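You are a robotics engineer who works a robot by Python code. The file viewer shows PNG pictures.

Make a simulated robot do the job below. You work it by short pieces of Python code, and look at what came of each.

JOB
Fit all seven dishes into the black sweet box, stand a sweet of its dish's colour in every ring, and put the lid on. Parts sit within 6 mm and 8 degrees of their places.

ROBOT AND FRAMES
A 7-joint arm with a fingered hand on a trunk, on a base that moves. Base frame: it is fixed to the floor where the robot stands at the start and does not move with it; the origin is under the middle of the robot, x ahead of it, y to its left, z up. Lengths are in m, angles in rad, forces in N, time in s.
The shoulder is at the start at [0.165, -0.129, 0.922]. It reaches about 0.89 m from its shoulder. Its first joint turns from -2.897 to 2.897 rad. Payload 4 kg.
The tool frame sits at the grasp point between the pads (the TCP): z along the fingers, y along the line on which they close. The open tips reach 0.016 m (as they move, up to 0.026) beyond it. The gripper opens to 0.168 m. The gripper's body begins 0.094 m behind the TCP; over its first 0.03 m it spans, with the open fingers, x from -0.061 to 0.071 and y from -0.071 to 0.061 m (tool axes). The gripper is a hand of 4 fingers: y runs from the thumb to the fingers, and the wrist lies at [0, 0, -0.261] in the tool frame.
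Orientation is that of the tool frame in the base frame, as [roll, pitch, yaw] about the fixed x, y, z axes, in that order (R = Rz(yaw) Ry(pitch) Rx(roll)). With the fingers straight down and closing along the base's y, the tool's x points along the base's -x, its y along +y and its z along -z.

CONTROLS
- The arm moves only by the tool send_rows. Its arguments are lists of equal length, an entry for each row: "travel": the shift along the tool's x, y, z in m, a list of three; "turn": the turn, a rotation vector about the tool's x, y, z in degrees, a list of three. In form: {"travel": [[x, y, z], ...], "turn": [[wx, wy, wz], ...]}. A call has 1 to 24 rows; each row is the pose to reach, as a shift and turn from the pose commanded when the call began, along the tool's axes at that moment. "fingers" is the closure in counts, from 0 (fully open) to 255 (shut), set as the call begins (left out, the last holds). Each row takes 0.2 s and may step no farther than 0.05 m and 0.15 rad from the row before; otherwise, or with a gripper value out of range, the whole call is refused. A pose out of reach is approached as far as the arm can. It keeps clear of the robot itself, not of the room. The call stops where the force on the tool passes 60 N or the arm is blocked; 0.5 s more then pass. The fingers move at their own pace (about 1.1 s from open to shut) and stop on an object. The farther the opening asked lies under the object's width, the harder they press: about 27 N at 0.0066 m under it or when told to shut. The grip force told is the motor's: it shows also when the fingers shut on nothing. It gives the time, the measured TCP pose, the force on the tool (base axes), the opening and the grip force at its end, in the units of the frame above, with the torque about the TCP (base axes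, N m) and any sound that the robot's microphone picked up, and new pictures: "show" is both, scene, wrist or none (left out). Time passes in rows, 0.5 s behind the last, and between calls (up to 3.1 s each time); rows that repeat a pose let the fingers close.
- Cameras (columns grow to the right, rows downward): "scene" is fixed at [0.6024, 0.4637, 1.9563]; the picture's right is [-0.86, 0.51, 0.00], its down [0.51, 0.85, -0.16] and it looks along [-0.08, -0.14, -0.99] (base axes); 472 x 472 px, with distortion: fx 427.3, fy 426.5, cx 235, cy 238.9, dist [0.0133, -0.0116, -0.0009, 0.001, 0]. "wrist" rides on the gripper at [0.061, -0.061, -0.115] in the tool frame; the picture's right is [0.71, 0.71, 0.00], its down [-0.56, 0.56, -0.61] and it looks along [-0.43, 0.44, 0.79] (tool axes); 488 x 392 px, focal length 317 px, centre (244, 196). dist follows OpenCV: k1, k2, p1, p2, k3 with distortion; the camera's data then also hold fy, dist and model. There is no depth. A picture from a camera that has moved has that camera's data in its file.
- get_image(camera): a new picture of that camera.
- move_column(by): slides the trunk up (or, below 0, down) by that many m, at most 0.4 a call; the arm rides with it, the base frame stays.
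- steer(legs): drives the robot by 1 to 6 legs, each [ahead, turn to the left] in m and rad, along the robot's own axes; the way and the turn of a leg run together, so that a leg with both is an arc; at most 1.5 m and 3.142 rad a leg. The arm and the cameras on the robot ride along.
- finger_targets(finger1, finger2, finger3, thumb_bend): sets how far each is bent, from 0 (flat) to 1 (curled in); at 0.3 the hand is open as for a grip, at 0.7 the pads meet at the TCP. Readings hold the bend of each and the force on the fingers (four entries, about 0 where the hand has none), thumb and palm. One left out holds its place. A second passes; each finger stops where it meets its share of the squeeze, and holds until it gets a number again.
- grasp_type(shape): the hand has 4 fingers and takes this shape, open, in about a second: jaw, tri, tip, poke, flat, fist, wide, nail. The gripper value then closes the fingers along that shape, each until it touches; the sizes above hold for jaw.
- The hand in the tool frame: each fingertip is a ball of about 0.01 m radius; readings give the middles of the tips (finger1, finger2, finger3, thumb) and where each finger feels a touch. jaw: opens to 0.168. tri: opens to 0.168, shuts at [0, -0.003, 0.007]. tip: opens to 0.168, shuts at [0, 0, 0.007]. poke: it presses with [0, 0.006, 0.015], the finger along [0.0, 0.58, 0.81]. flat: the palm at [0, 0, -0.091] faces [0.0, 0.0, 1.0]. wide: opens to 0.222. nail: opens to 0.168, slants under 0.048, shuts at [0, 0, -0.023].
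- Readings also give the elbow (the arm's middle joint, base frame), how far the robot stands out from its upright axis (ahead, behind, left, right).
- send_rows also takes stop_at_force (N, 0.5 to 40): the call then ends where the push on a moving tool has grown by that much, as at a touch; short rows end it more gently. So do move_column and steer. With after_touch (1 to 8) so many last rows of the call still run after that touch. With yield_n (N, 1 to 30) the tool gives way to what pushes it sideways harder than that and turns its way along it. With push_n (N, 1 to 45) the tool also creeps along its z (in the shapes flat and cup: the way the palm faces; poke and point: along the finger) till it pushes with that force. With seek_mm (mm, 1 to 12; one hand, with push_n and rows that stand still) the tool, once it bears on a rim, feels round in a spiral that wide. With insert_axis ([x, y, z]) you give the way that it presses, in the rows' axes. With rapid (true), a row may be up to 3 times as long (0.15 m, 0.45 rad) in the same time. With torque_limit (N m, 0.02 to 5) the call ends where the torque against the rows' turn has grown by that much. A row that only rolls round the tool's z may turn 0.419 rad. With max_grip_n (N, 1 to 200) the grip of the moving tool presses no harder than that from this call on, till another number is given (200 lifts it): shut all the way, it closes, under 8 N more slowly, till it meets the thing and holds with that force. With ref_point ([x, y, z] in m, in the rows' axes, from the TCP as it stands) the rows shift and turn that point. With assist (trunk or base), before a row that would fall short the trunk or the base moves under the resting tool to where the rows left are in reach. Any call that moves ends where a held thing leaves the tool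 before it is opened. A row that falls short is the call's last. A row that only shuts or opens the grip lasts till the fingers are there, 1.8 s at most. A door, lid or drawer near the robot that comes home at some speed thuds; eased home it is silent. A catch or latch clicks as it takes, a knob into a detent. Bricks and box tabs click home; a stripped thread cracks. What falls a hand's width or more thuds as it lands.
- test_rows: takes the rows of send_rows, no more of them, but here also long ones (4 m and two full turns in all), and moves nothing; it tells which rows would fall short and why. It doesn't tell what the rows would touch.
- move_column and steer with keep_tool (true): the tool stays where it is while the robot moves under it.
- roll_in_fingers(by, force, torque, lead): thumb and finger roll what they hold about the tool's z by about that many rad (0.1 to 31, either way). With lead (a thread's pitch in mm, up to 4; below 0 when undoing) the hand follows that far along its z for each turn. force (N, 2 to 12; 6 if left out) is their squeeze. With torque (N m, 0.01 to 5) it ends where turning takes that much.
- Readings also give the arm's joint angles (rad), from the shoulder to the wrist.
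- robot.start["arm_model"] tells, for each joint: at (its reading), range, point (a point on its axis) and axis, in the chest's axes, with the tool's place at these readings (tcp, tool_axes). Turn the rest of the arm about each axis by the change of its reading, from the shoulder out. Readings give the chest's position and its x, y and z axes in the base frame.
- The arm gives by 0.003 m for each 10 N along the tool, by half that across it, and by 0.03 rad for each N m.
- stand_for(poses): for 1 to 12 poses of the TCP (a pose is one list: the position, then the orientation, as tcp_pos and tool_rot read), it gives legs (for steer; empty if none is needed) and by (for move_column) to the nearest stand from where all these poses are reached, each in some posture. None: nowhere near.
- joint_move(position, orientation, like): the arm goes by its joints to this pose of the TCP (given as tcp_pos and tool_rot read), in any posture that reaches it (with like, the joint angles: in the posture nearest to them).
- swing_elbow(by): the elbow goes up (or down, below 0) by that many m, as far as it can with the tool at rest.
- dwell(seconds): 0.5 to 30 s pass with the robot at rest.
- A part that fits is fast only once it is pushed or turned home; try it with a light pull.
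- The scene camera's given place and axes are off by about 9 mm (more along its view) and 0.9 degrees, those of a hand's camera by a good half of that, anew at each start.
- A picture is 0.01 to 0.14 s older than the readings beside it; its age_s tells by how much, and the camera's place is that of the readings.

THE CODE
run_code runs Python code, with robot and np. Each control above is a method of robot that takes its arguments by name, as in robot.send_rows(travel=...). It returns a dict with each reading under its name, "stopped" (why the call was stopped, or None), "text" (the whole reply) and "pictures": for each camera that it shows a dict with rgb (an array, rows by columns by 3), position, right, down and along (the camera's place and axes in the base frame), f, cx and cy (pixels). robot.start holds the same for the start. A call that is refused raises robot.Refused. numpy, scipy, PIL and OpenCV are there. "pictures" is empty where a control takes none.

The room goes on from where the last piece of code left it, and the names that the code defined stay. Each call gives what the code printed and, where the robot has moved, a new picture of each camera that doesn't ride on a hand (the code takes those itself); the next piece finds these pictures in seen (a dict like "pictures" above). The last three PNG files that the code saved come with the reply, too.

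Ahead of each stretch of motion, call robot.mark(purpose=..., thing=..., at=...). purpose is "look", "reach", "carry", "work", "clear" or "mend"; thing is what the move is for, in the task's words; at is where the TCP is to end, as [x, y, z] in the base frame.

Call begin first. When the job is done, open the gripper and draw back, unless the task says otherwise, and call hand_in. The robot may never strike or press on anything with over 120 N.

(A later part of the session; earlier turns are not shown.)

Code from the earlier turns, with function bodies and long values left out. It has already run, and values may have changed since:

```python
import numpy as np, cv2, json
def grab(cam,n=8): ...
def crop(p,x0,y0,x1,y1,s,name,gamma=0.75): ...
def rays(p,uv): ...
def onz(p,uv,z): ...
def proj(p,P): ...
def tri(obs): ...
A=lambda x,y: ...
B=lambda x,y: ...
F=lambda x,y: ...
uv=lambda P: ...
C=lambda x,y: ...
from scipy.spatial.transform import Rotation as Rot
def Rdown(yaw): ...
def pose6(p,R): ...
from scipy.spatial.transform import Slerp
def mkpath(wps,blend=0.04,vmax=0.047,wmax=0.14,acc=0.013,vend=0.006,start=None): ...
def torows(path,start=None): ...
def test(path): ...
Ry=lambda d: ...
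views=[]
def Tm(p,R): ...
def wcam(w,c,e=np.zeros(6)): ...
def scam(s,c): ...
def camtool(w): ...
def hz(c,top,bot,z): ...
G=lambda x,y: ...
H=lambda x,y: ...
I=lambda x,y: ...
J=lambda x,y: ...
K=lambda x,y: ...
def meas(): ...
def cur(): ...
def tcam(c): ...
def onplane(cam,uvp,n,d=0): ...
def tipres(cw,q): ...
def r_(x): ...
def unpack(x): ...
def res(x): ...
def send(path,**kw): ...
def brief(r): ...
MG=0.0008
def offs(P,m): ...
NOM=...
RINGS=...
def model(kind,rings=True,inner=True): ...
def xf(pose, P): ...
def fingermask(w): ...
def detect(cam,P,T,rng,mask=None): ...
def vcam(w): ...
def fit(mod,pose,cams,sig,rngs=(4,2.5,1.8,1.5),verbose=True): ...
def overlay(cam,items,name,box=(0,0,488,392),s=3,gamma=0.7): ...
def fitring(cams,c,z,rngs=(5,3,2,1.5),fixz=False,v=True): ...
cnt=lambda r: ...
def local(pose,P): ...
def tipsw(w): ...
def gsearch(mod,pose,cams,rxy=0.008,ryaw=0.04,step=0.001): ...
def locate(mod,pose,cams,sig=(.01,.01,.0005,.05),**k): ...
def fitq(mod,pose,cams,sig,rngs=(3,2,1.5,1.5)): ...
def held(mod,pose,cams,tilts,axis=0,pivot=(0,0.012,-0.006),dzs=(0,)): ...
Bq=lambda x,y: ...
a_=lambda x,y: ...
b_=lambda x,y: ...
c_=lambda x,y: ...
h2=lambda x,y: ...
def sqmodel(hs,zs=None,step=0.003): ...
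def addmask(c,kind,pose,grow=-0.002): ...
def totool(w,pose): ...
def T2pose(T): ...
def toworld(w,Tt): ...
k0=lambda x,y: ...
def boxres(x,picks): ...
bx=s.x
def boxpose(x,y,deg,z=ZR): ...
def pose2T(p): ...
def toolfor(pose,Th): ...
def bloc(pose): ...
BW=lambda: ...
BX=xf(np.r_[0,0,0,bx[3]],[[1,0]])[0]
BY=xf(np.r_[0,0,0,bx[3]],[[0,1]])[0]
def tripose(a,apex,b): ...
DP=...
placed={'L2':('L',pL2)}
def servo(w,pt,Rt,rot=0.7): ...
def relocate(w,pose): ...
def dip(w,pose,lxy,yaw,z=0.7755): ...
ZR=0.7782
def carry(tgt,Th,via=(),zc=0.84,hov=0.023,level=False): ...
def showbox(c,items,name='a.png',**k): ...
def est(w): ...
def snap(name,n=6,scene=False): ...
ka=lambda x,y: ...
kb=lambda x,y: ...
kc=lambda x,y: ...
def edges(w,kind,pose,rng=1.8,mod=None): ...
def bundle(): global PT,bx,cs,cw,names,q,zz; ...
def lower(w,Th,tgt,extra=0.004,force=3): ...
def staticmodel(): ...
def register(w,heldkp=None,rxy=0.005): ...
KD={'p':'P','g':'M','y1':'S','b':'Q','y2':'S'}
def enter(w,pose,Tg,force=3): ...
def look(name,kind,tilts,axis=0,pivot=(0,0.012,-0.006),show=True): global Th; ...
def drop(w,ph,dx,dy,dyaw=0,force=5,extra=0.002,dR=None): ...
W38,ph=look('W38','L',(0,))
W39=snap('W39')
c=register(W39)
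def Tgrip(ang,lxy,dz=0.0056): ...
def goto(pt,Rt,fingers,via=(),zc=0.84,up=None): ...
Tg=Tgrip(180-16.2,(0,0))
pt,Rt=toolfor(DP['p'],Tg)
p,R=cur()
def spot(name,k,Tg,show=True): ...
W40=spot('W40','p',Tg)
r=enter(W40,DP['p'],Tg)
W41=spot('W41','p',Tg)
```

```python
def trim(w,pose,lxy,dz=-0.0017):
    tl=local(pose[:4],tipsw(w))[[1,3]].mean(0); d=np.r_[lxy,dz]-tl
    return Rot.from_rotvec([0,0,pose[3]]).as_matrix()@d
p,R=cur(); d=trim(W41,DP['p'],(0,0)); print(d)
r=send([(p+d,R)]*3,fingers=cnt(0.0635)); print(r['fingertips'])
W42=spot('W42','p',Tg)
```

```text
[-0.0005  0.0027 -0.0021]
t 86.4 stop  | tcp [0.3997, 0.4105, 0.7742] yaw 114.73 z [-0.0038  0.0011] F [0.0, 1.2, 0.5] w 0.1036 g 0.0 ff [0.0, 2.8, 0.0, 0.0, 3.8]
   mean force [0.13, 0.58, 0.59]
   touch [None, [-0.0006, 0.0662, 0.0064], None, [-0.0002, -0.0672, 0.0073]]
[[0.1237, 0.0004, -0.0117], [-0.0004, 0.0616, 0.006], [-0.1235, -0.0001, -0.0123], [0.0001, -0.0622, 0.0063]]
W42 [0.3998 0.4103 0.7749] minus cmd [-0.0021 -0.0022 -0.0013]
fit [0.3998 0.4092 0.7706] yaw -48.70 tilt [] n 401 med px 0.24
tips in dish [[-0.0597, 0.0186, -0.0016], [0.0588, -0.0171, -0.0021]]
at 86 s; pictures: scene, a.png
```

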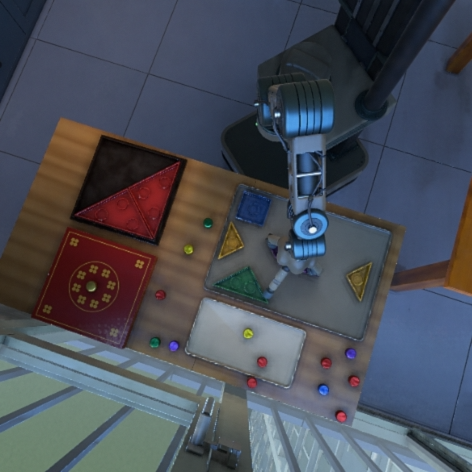

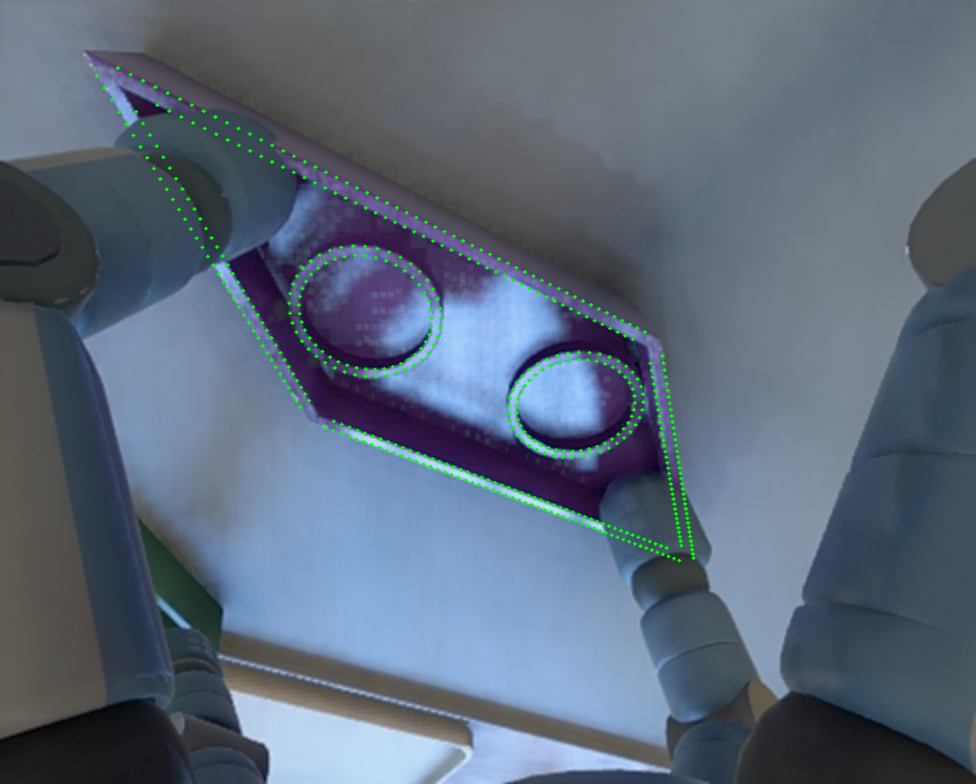

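```python
robot.mark(purpose='carry',thing='purple dish',at=[0.783,-0.047,0.785])
Th=totool(W42,DP['p'])
p,R=cur(); r=send([(p+[0,0,d],R) for d in (0,0.001,0.004,0.010,0.018)],fingers=cnt(0.0635)-5); print(r['fingertips'])
def check(name,kind,tilts=(0,),axis=0,pivot=(0,0.012,-0.006)):
    global Th
    w=snap(name); c=vcam(w); m=model(kind); ph=held(m,toworld(w,Th),[c],tilts,axis=axis,pivot=pivot); Th=totool(w,ph)
    print('tips in dish',((tipsw(w)-ph[:3])@pose2T(ph)[:3,:3])[[1,3]].round(4).tolist()); overlay(c,[(xf(ph,m[0]),(0,255,0))],'a.png',s=2); return w,ph
W43,ph=check('W43','P',(0,3,-3),pivot=(0,0,-0.003))
```

```text
t 88.7 stop  | tcp [0.4022, 0.4103, 0.7933] yaw 114.73 z [-0.0038  0.0011] F [0.3, 0.4, -0.6] w 0.1066 g 0.0 ff [0.1, 15.8, 0.0, 0.0, 15.7]
   touch [None, [-0.0002, 0.068, 0.0073], None, [-0.0003, -0.0698, 0.0072]]
[[0.1237, 0.0004, -0.0117], [-0.0002, 0.0626, 0.0069], [-0.1235, -0.0001, -0.0123], [0.0001, -0.0643, 0.0069]]
W43 [0.4014 0.4103 0.7937] minus cmd [-0.0004 -0.0022 -0.0005]
held [0.4017 0.4087 0.7889] yaw -48.23 tilt [0.24 0.06] scores [292, 292, 290]
tips in dish [[-0.0612, 0.0194, -0.0021], [0.0601, -0.0181, -0.0021]]
at 89 s; pictures: scene, a.png
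```

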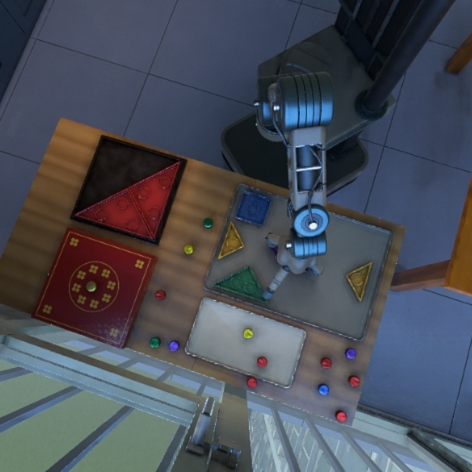

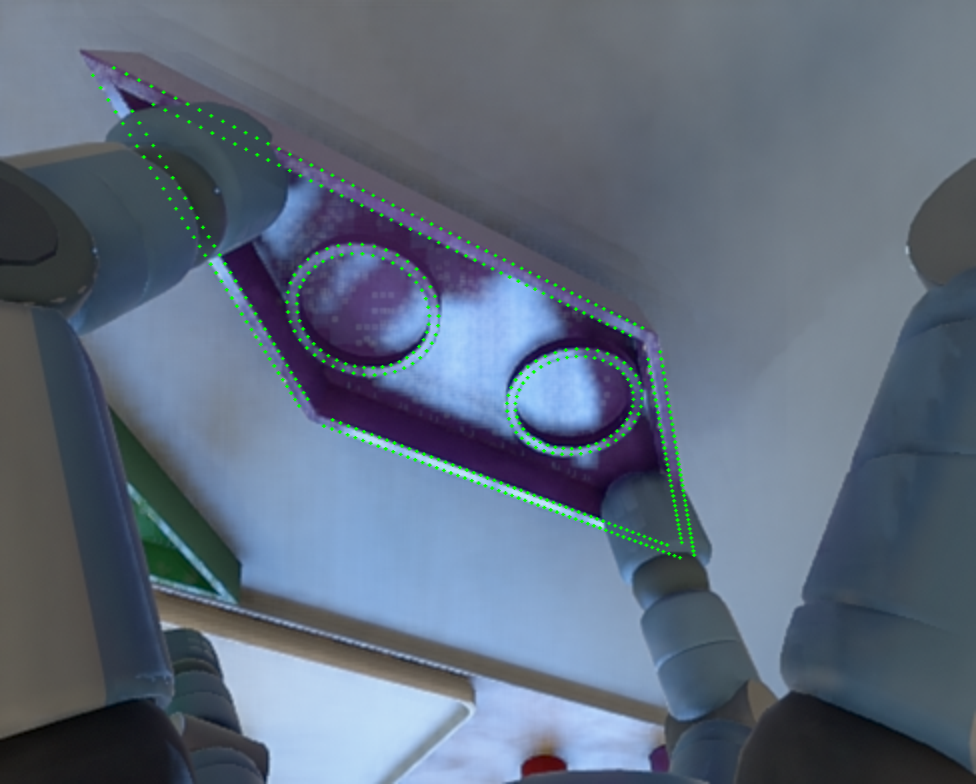

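```python
def carry(tgt,Th,w,via=(),zc=0.835,hov=0.022,bias=(-0.0005,0.0025,0)):
    pt,Rt=toolfor(tgt,Th); p,R=cur(); pc,_=servo(w,pt+[0,0,hov],Rt); ph_=pc+bias
    pts=[p+[0,0,zc-p[2]]+np.r_[(np.r_[via[0],0] if via else ph_)[:2]-p[:2],0]*0.06]+[np.r_[v,zc] for v in via]+[np.r_[ph_[:2]+(p[:2]-ph_[:2])*0.01,zc]]
    L=np.r_[0,np.cumsum([np.linalg.norm(pts[i+1]-pts[i]) for i in range(len(pts)-1)])]; rv=Rot.from_matrix(Rt@R.T).as_rotvec()
    wps=[(q_,Rot.from_rotvec(rv*l/L[-1]).as_matrix()@R) for q_,l in zip(pts,L)]+[(ph_,Rt)]
    path=mkpath(wps,blend=[0.02]+[0.12]*len(via)+[0.015],vmax=0.045,acc=0.009,vend=0.004)
    t=robot.test_rows(**torows(path))['text']
    print(len(path),t[:100]); assert t.startswith('every'); return send(path)
tgt=np.r_[boxpose(0.0903,0.0308,-90),0,0]
r=carry(tgt,Th,W43)
W44,ph=look('W44','P',(0,3,-3),pivot=(0,0,-0.003))
```

```text
19 every row is in reach
fingertips at the last pose, as now bent (base frame): [[0.732, 0.07, 0.819], 
t 93.0 stop  | tcp [0.7849, -0.0412, 0.8067] yaw 25.74 z [-0.005  0.002] F [-0.4, 0.7, -0.5] w 0.1076 g 0.1 ff [0.1, 36.9, 0.0, 0.0, 46.9]
   touch [None, [-0.0002, 0.0699, 0.0078], None, [0.0007, -0.0707, 0.008]]
W44 [ 0.7851 -0.0407  0.8068] minus cmd [0.0001 0.0006 0.0015]
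held [ 0.7841 -0.0402  0.8021] yaw -137.20 tilt [ 0.17 -0.44] scores [303, 303, 302]
register [ 0.2 -3.1  0.   0.1 -0.2  0.3] 258
in box [ 88.7  33.4  26.8 -89.6   0.2  -0.4] corners [[59.3, 62.9, 26.5], [60.1, -54.8, 27.4], [118.1, 3.9, 27.1], [117.4, 121.7, 26.2]]
at 93 s; pictures: scene, a.png
```

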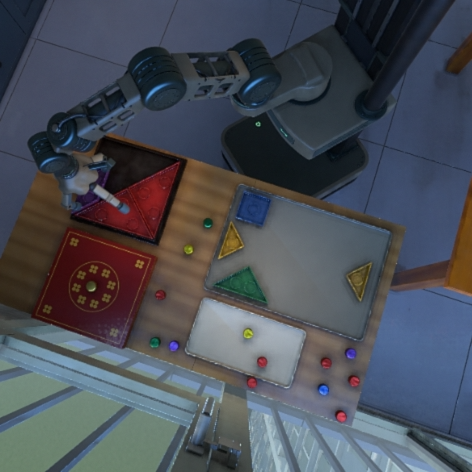

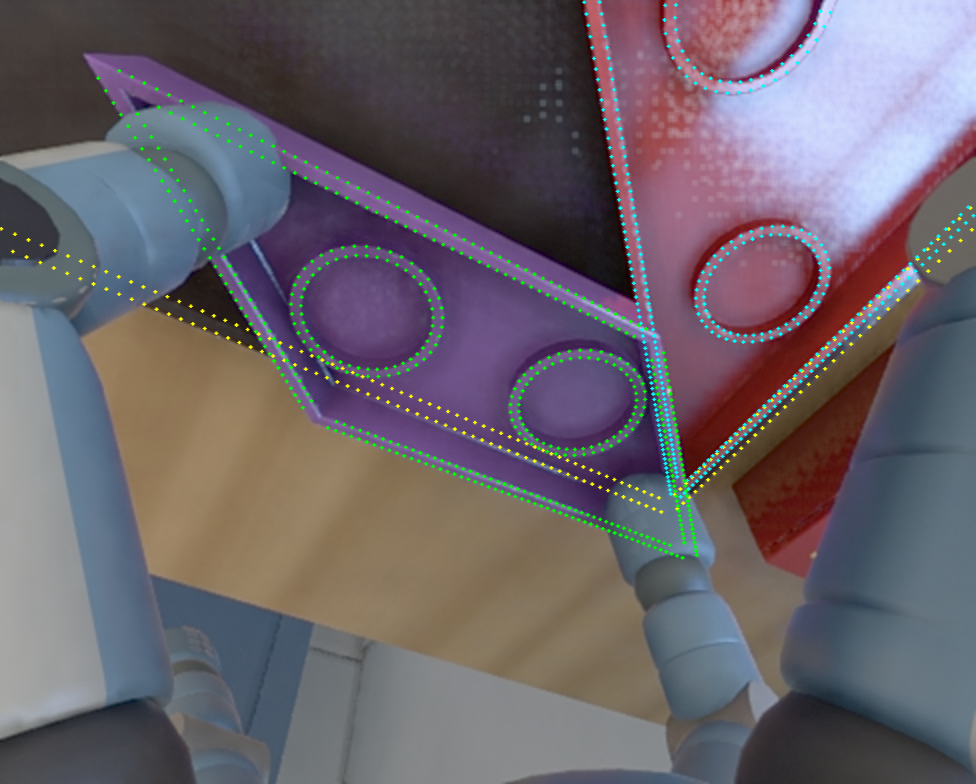

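```python
def drop(w,ph,dx,dy,dyaw=0,force=5,extra=0.0015,dR=None):
    p,R=cur(); H=ph[2]-ZR; a=p+BX*dx+BY*dy; R=Rot.from_rotvec([0,0,np.radians(dyaw)]).as_matrix()@R
    if dR is not None: R=Rot.from_rotvec(dR).as_matrix()@R
    ds=[0.001,0.004]
    while ds[-1]<H+extra: ds.append(min(H+extra,ds[-1]+(0.004 if H-ds[-1]>0.005 else 0.002)))
    return send([(a-[0,0,d],R) for d in ds],stop_at_force=force)
r=drop(W44,ph,0.0014,-0.0032,-0.4)
W45,ph=look('W45','P',(0,3,-3),pivot=(0,0,-0.003))
```

```text
t 95.4 stop stopped in row 9: the force on the tool changed by as much as was asked; the commanded pose now lies on the row's line, as far along as the tool got | tcp [0.7843, -0.0443, 0.7837] yaw 25.34 z [-0.0021  0.0034] F [0.0, 0.9, 0.9] w 0.1072 g 0.0 ff [0.0, 44.8, 0.0, 0.1, 53.0]
   touch [None, [-0.0006, 0.069, 0.0082], None, [-0.0003, -0.0722, 0.0079]]
W45 [ 0.7844 -0.0431  0.7833] minus cmd [ 0.0009  0.0014 -0.0004]
held [ 0.7825 -0.0432  0.7789] yaw -137.62 tilt [ 0.37 -0.04] scores [290, 289, 289]
register [ 0.5 -2.7 -0.6  0.6 -0.4  0.4] 237
in box [ 89.6  30.7   3.1 -90.    0.4  -0. ] corners [[60.5, 60.4, 2.9], [60.4, -57.4, 2.9], [118.8, 1.0, 3.2], [118.9, 118.7, 3.2]]
at 95 s; pictures: scene, a.png
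```

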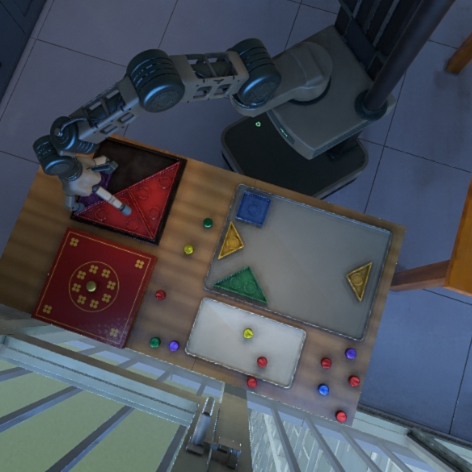

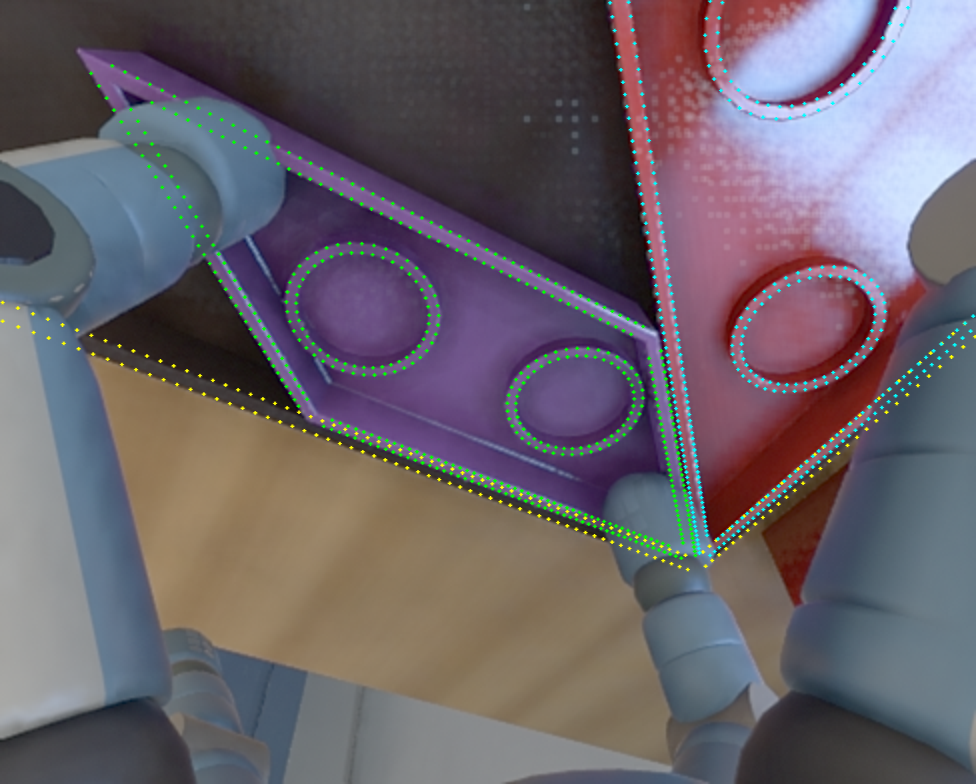

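```python
robot.mark(purpose='clear',thing='purple dish',at=[0.784,-0.044,0.81])
p,R=cur(); r=send([(p+[0,0,0.0003],R)]*4,fingers=cnt(0.055)); print(r['fingertips'])
W46,ph=look('W46','P',(0,),pivot=(0,0,-0.003))
```

```text
t 96.7 stop  | tcp [0.784, -0.0443, 0.7842] yaw 25.17 z [-0.0045  0.0012] F [0.1, -0.3, 0.2] w 0.083 g 0.1 ff [0.1, 0.1, 0.0, 0.0, 0.0]
   mean force [-0.11, 0.15, 0.99]
[[0.1204, 0.0007, -0.0098], [-0.0003, 0.0493, 0.006], [-0.1215, 0.0, -0.0099], [-0.0003, -0.0516, 0.0058]]
W46 [ 0.7845 -0.0436  0.7834] minus cmd [ 0.0009  0.0009 -0.0006]
held [ 0.7812 -0.0443  0.7786] yaw -137.83 tilt [ 0.36 -0.  ] scores [295]
register [ 0.1 -2.1 -0.5  0.7 -0.5  0.4] 239
in box [ 89.   29.1   2.8 -90.3   0.4   0. ] corners [[60.0, 58.9, 2.7], [59.4, -58.8, 2.6], [118.1, -0.7, 3.0], [118.6, 117.0, 3.1]]
at 97 s; pictures: scene, a.png
```

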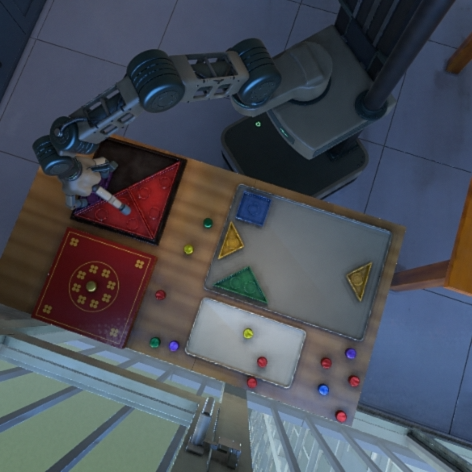

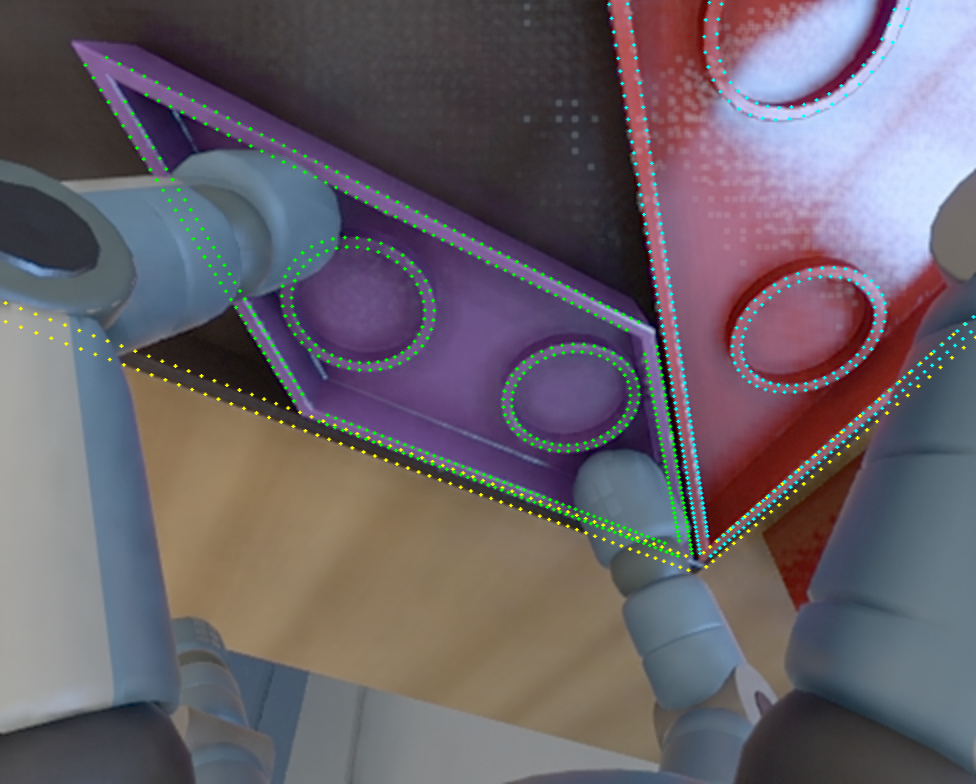

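```python
placed['P']=('P',np.r_[ph[:2],ZR,ph[3]])
Tg=Tgrip(180,(0,0.0142),0.0048); pt,Rt=toolfor(DP['g'],Tg)
robot.mark(purpose='reach',thing='green dish',at=pt.tolist())
pc,_=servo(W46,pt+[0,0,0.026],Rt)
r=send(goto(pc+[0.001,0.002,0.001],Rt,None),fingers=cnt(0.055))
print(r['fingertips'])
```

```text
16 every row is in reach
fingertips at the last pose, as now bent (base frame): [[0.658, 0.498, 0.812], [0.6, 0.379, 0.795]
t 100.4 stop  | tcp [0.5639, 0.4167, 0.7997] yaw -48.34 z [ 0.0035 -0.0084] F [0.9, 0.6, -0.5] w 0.0917 g 0.1 ff [0.0, 0.1, 0.0, 0.1, 0.0]
[[0.1237, 0.0003, -0.0133], [0.0002, 0.0553, 0.0071], [-0.1238, -0.0006, -0.013], [0.0001, -0.0551, 0.007]]
at 100 s; pictures: scene
```

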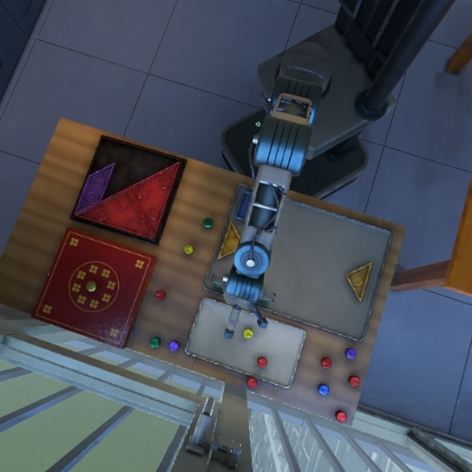

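```python
def enter(w,pose,Tg,force=3,**kw):
    pt,Rt=toolfor(pose,Tg); pc,Rc=servo(w,pt,Rt,rot=0.8); p0,R0=cur(); sl=Slerp([0,1],Rot.from_matrix([R0,Rc]))
    ax=Rt[:,2]; H=(pc-p0)@ax; lat=(pc-p0)-H*ax
    return send([(p0+lat*min(1,(i+1)/2)+ax*H*f,sl(min(1,(i+1)/2)).as_matrix()) for i,f in enumerate([0.12,0.35,0.62,0.82,0.94,1.0])],stop_at_force=force,**kw)
W47=spot('W47','g',Tg)
r=enter(W47,DP['g'],Tg,fingers=cnt(0.048))
W48=spot('W48','g',Tg); print(r['fingertips'])
```

```text
W47 [0.5661 0.4175 0.7996] minus cmd [-0.0003 -0.0012 -0.0031]
fit [0.58   0.4259 0.7698] yaw -229.15 tilt [] n 463 med px 0.26
tips in dish [[-0.0526, 0.015, 0.0231], [0.0578, 0.0167, 0.0223]]
t 102.0 stop  | tcp [0.5686, 0.4163, 0.7759] yaw -49.26 z [-0.0006  0.0068] F [-0.1, 0.0, 0.3] w 0.0758 g 0.0 ff [0.0, 0.2, 0.0, 0.0, 0.1]
W48 [0.5697 0.4169 0.7756] minus cmd [ 0.0001 -0.0009 -0.0021]
fit [0.5791 0.4266 0.7698] yaw -229.08 tilt [] n 404 med px 0.28
tips in dish [[-0.0492, 0.0136, -0.0016], [0.0469, 0.0124, -0.0011]]
[[0.1237, 0.0003, -0.0133], [0.0, 0.0481, 0.0071], [-0.1238, -0.0006, -0.013], [0.0009, -0.048, 0.0071]]
at 102 s; pictures: scene, a.png
```

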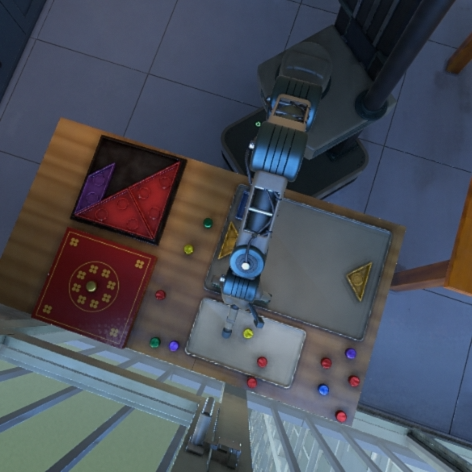

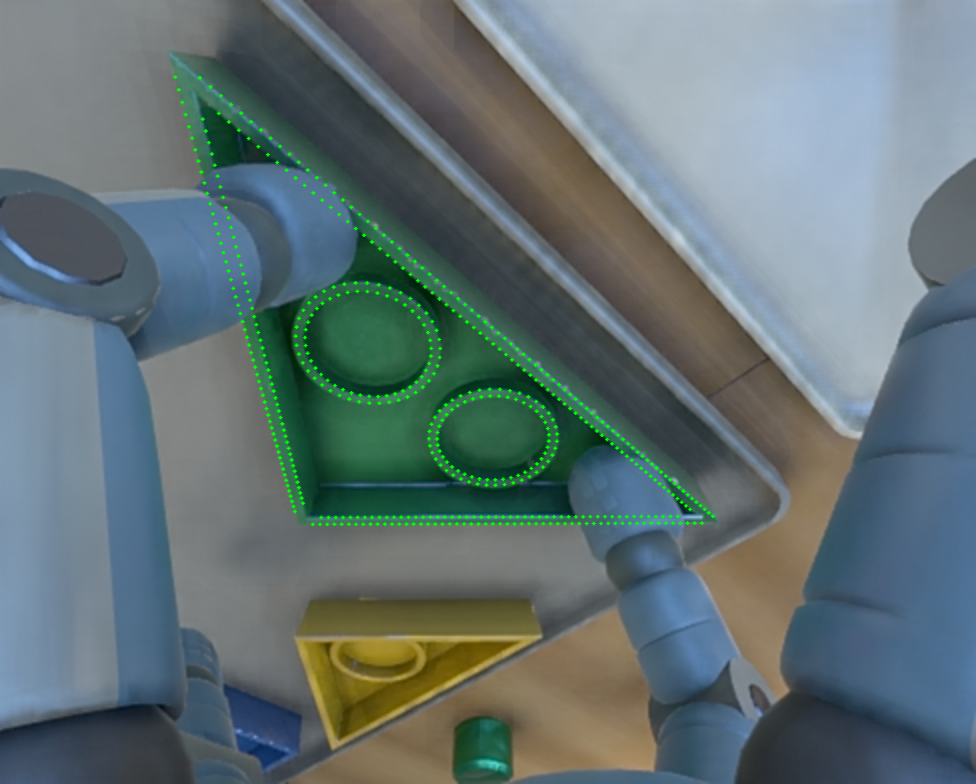

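```python
p,R=cur(); d=trim(W48,DP['g'],(0,0.0127),-0.0019); print(d)
r=send([(p+d,R)]*3,fingers=cnt(0.0568)); print(r['fingertips'])
W49=spot('W49','g',Tg)
if min(r['finger forces'][1],r['finger forces'][4])>2.5:
    robot.mark(purpose='carry',thing='green dish',at=[0.702,-0.097,0.785])
    Th=totool(W49,DP['g'])
    p,R=cur(); r=send([(p+[0,0,d],R) for d in (0.002,0.006,0.012,0.018)]); print(r['fingertips'])
    W50,ph=check('W50','M',(0,3,-3))
```

```text
[-0.0005  0.0011 -0.0005]
t 103.1 stop  | tcp [0.5674, 0.4168, 0.775] yaw -49.26 z [0.0007 0.0053] F [0.7, -0.7, 1.3] w 0.088 g 0.0 ff [0.0, 5.9, 0.0, 0.0, 6.4]
   mean force [0.61, -0.09, 1.94]
   touch [None, [-0.0016, 0.0602, 0.0083], None, [-0.0027, -0.0602, 0.0095]]
[[0.1237, 0.0003, -0.0133], [-0.0006, 0.0529, 0.0063], [-0.1238, -0.0006, -0.013], [0.0, -0.0535, 0.0066]]
W49 [0.5692 0.4179 0.7743] minus cmd [ 0.0002 -0.0009 -0.0029]
fit [0.5782 0.4263 0.7694] yaw -229.22 tilt [] n 402 med px 0.26
tips in dish [[-0.0533, 0.0129, -0.0016], [0.0531, 0.0121, -0.0016]]
t 104.5 stop  | tcp [0.5686, 0.4188, 0.7917] yaw -49.26 z [-0.0006  0.0068] F [-0.6, 0.5, -0.9] w 0.0899 g 0.0 ff [0.1, 13.2, 0.1, 0.0, 13.0]
   touch [None, [-0.001, 0.0599, 0.0091], None, [-0.0012, -0.0607, 0.0071]]
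[[0.1237, 0.0003, -0.0133], [-0.0003, 0.0539, 0.0065], [-0.1238, -0.0006, -0.013], [-0.0001, -0.0553, 0.0056]]
W50 [0.5704 0.4194 0.7924] minus cmd [ 0.0014  0.0005 -0.0027]
held [0.5782 0.4276 0.7872] yaw 130.78 tilt [ 0.12 -0.04] scores [256, 254, 253]
tips in dish [[-0.055, 0.0116, -0.0015], [0.0542, 0.0113, -0.0002]]
at 105 s; pictures: scene, a.png
```

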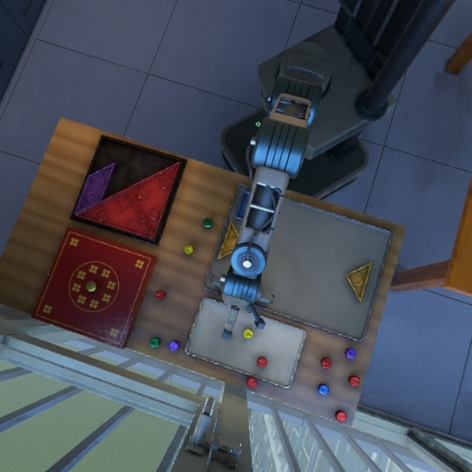

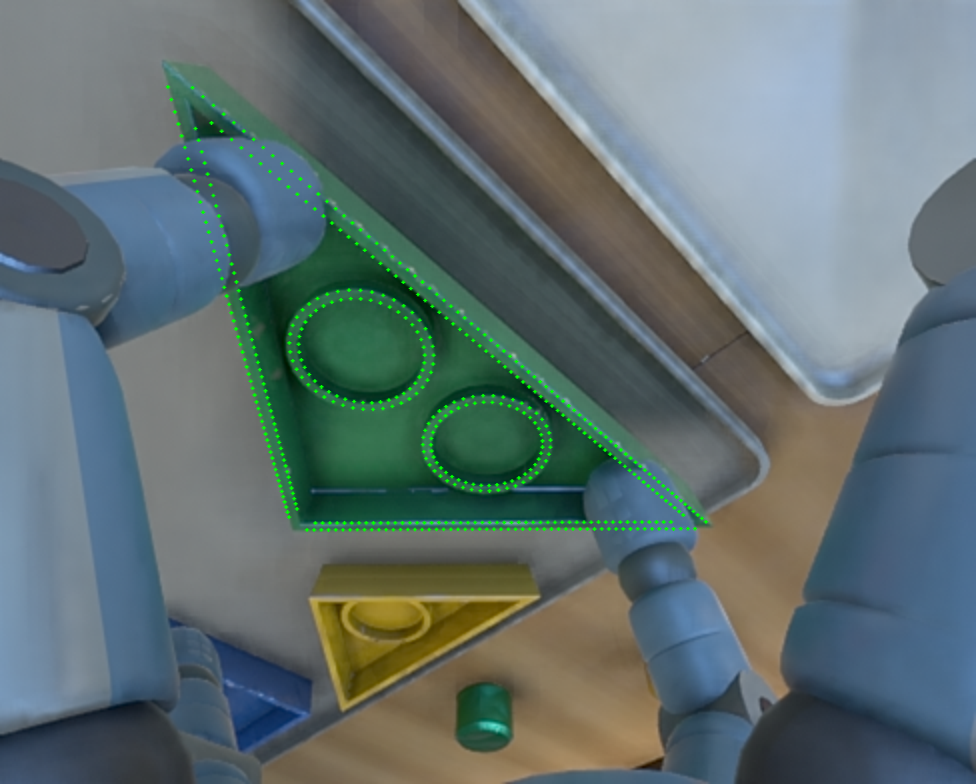

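```python
tgt=np.r_[boxpose(0.0603,-0.0603,-135),0,0]
r=carry(tgt,Th,W50,bias=(0,0.002,-0.0005))
W51,ph=look('W51','M',(0,3,-3),show=False); showbox(vcam(W51),[(xf(ph,model('M')[0]),(0,255,0))])
```

```text
18 every row is in reach
fingertips at the last pose, as now bent (base frame): [[0.701, 0.027, 0.821],
t 108.6 stop  | tcp [0.6943, -0.0971, 0.8069] yaw -2.45 z [-0.0045  0.0032] F [-0.9, -0.4, -1.2] w 0.0918 g 0.1 ff [0.0, 31.8, 0.0, 0.0, 29.4]
   touch [None, [-0.0015, 0.0603, 0.0092], None, [-0.0002, -0.0608, 0.0073]]
W51 [ 0.6952 -0.0962  0.8066] minus cmd [-0.     -0.0007 -0.0008]
held [ 0.695  -0.085   0.8008] yaw 177.62 tilt [ 2.02 -0.3 ] scores [288, 287, 166]
register [ 0.2 -3.  -0.5 -0.2  0.2  0.2] 282
in box [  61.5  -62.5   24.9 -134.8    2.    -0.3] corners [[120.6, -4.3, 24.5], [3.6, -121.9, 25.4], [120.9, -121.5, 27.9]]
at 109 s; pictures: scene, a.png
```

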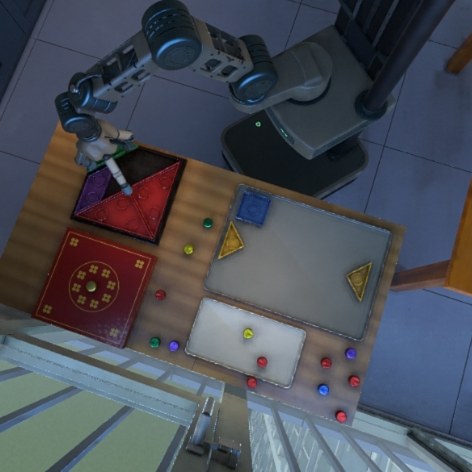

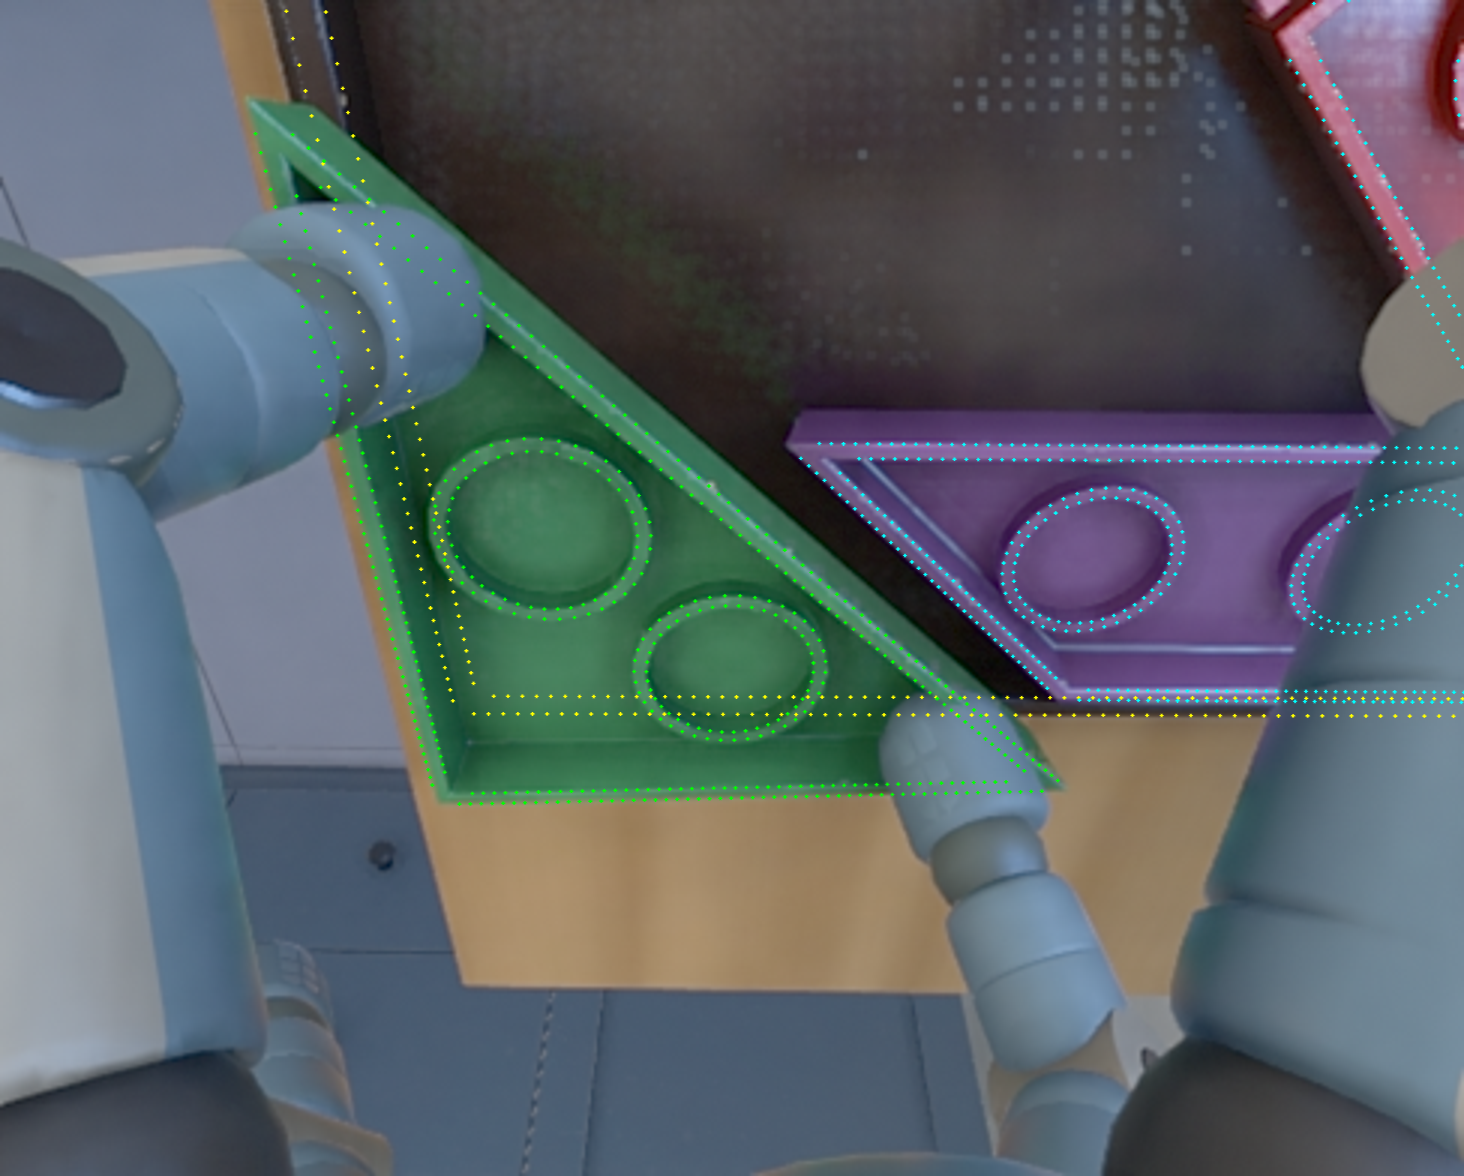

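```python
def leveller(ph,f=0.8):
    R=pose2T(ph)[:3,:3]; R0=Rot.from_rotvec([0,0,ph[3]]).as_matrix(); return Rot.from_matrix(R0@R.T).as_rotvec()*f
r=drop(W51,ph,-0.0017,0.0028,-0.2,dR=leveller(ph,0.5),extra=0.002)
W52,ph=look('W52','M',(0,3))
```

```text
t 110.9 stop  | tcp [0.6954, -0.0927, 0.7843] yaw -2.91 z [0.0036 0.0198] F [-0.4, -0.5, 1.6] w 0.0918 g 0.2 ff [0.0, 36.3, 0.0, 0.0, 35.0]
   touch [None, [-0.0006, 0.0603, 0.0092], None, [-0.0009, -0.0606, 0.01]]
W52 [ 0.6968 -0.0923  0.7841] minus cmd [ 0.0007 -0.0001  0.0007]
held [ 0.6966 -0.081   0.7791] yaw 177.10 tilt [0.3  0.08] scores [298, 297]
register [ 0.9 -0.4  0.4  0.4  0.1  0.3] 157
in box [  58.2  -56.3    4.2 -135.3    0.3    0.1] corners [[117.8, 1.4, 4.3], [-0.2, -115.2, 4.1], [117.1, -115.8, 4.6]]
at 111 s; pictures: scene, a.png
```

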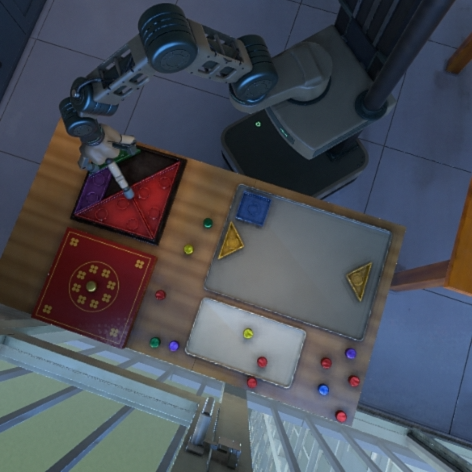

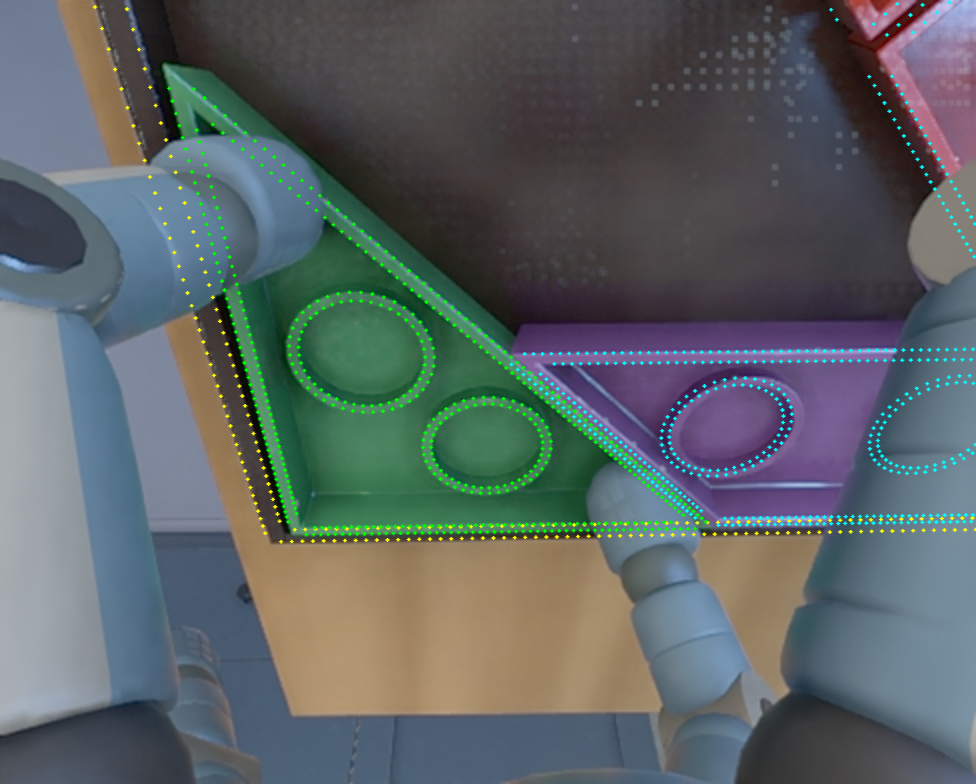

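```python
sh=np.array([-0.0005,0.0027,0,0]); bx[:4]+=sh
for k in placed: placed[k]=(placed[k][0],placed[k][1]+sh)
for w in views: 
    if int(w['name'][1:])>=27 and 'E' in w: w['E']=w['E']+np.r_[sh[:3],0,0,0]
W52.pop('E'); ph=toworld(W52,Th)
c=register(W52,('M',ph),rxy=0.001); ph=toworld(W52,Th); print(bloc(ph))
c2_=vcam(W52); addmask(c2_,'M',ph,0.001); pP=locate(model('P'),placed['P'][1],[c2_],rxy=0.003,ryaw=0.01); print('P',bloc(pP))
showbox(c,[(xf(ph,model('M')[0]),(0,255,0))])
```

```text
register [-0.3  0.3 -1.   0.4 -0.  -0.2] 196
[  59.2  -58.2    2.7 -135.4    0.3    0.1]
fit [ 0.7808 -0.0437  0.7782] yaw -137.76 tilt [] n 146 med px 0.34
P [ 88.9  29.1   2.9 -90.2]
at 111 s; pictures: a.png
```

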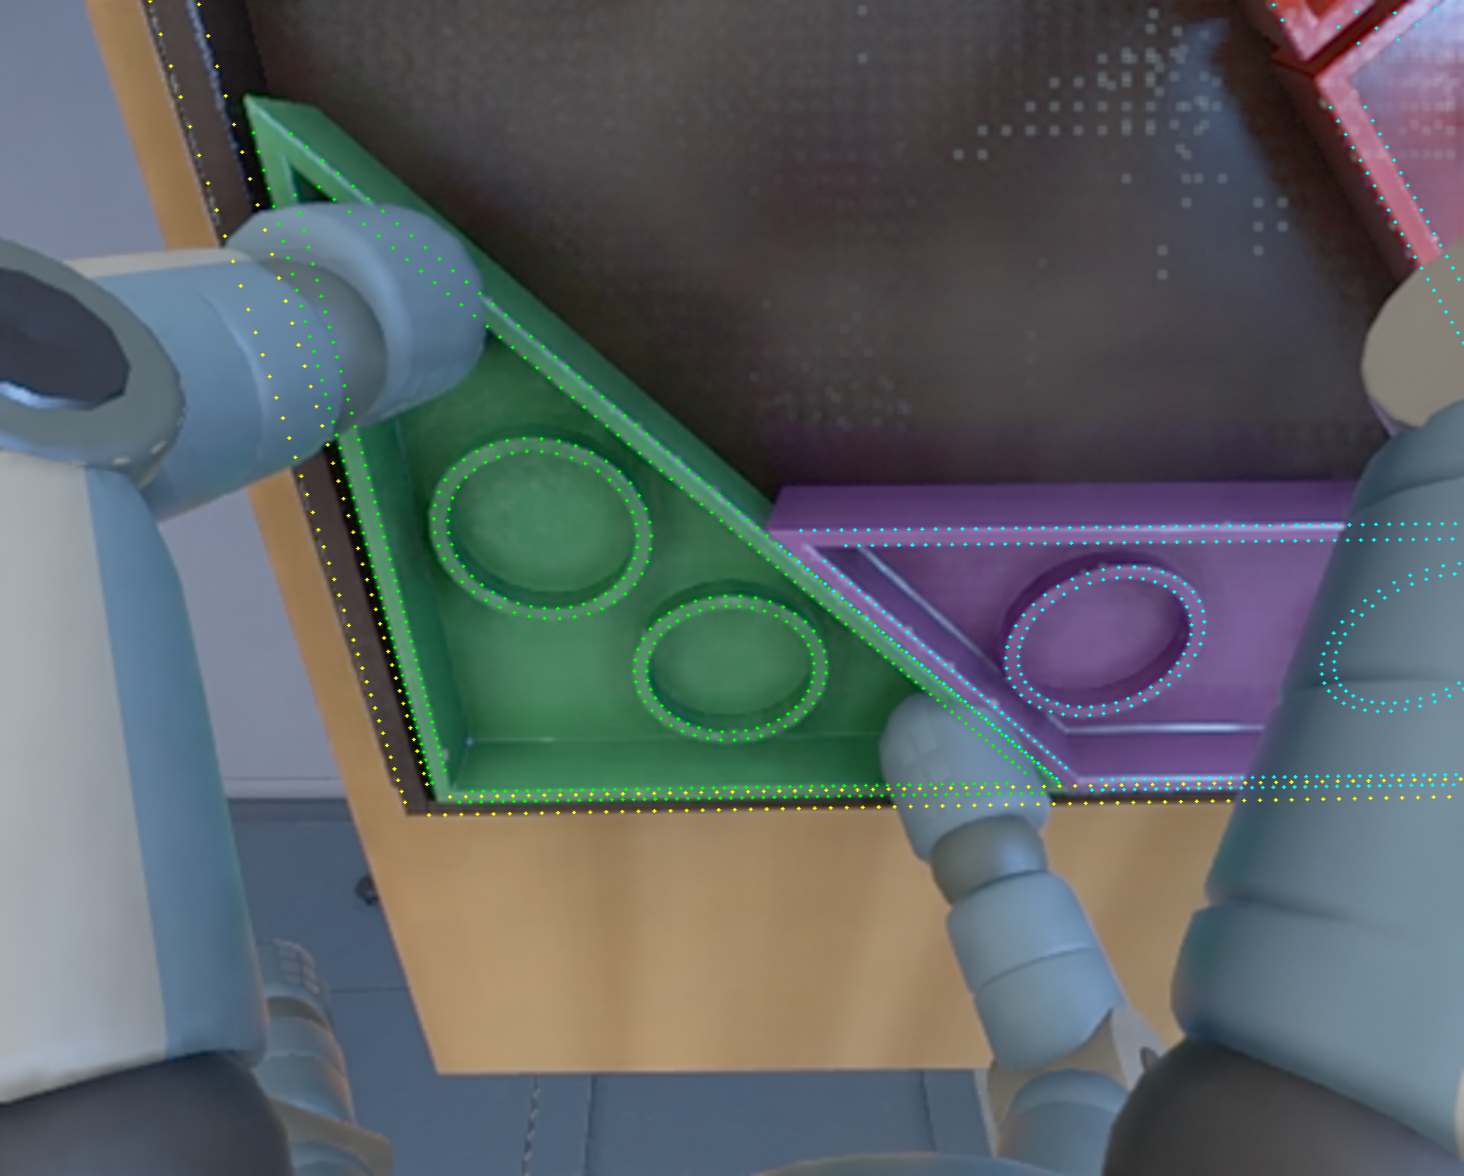

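```python
def nudge(dx,dy,dyaw=0,dz=0.0008):
    p,R=cur(); R=Rot.from_rotvec([0,0,np.radians(dyaw)]).as_matrix()@R
    return send([(p+(BX*dx+BY*dy)*f+[0,0,dz],R) for f in (0.6,1)])
r=nudge(0.0014,-0.0025,0.4)
robot.mark(purpose='clear',thing='green dish',at=[0.695,-0.095,0.81])
p,R=cur(); r=send([(p,R)]*4,fingers=cnt(0.049)); print(r['fingertips'])
def look(name,kind,tilts,axis=0,pivot=(0,0.012,-0.006),show=True,rxy=0.002):
    global Th
    w=snap(name); c=vcam(w); m=model(kind)
    ph=held(m,toworld(w,Th),[c],tilts,axis=axis,pivot=pivot); Th=totool(w,ph); c=register(w,(kind,ph),rxy=rxy); ph=toworld(w,Th)
    print('in box',bloc(ph),'corners',(local(bx[:4],xf(ph,offs(NOM[kind],MG)))*1000).round(1).tolist())
    if show: showbox(c,[(xf(ph,m[0]),(0,255,0))],s=2)
    return w,ph
W53,ph=look('W53','M',(0,))
```

```text
t 111.5 stop  | tcp [0.6951, -0.0961, 0.7841] yaw -2.34 z [0.0025 0.0229] F [0.1, 1.9, 1.2] w 0.0919 g 0.0 ff [0.0, 38.1, 0.0, 0.0, 36.9]
   touch [None, [-0.0011, 0.0608, 0.0089], None, [-0.0012, -0.0611, 0.0082]]
t 112.8 stop  | tcp [0.6968, -0.0962, 0.7837] yaw -2.39 z [0.0002 0.019 ] F [0.3, 0.3, 0.3] w 0.0745 g 0.1 ff [0.0, 0.1, 0.1, 0.0, 1.6]
   mean force [0.0, 0.41, 0.44]
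   touch [None, None, None, [-0.0024, -0.0496, 0.0151]]
[[0.1237, 0.0003, -0.0133], [0.0006, 0.0446, 0.0061], [-0.1228, 0.0002, -0.0118], [0.0001, -0.048, 0.007]]
W53 [ 0.6968 -0.0954  0.784 ] minus cmd [ 0.0015 -0.0004 -0.0001]
held [ 0.6966 -0.082   0.7787] yaw 177.34 tilt [0.33 0.02] scores [297]
register [0.5 2.1 0.6 0.5 0.2 0.2] 147
in box [  59.2  -57.1    4.  -135.1    0.3    0. ] corners [[118.5, 0.9, 4.0], [1.0, -116.2, 4.0], [118.3, -116.4, 4.4]]
at 113 s; pictures: scene, a.png
```

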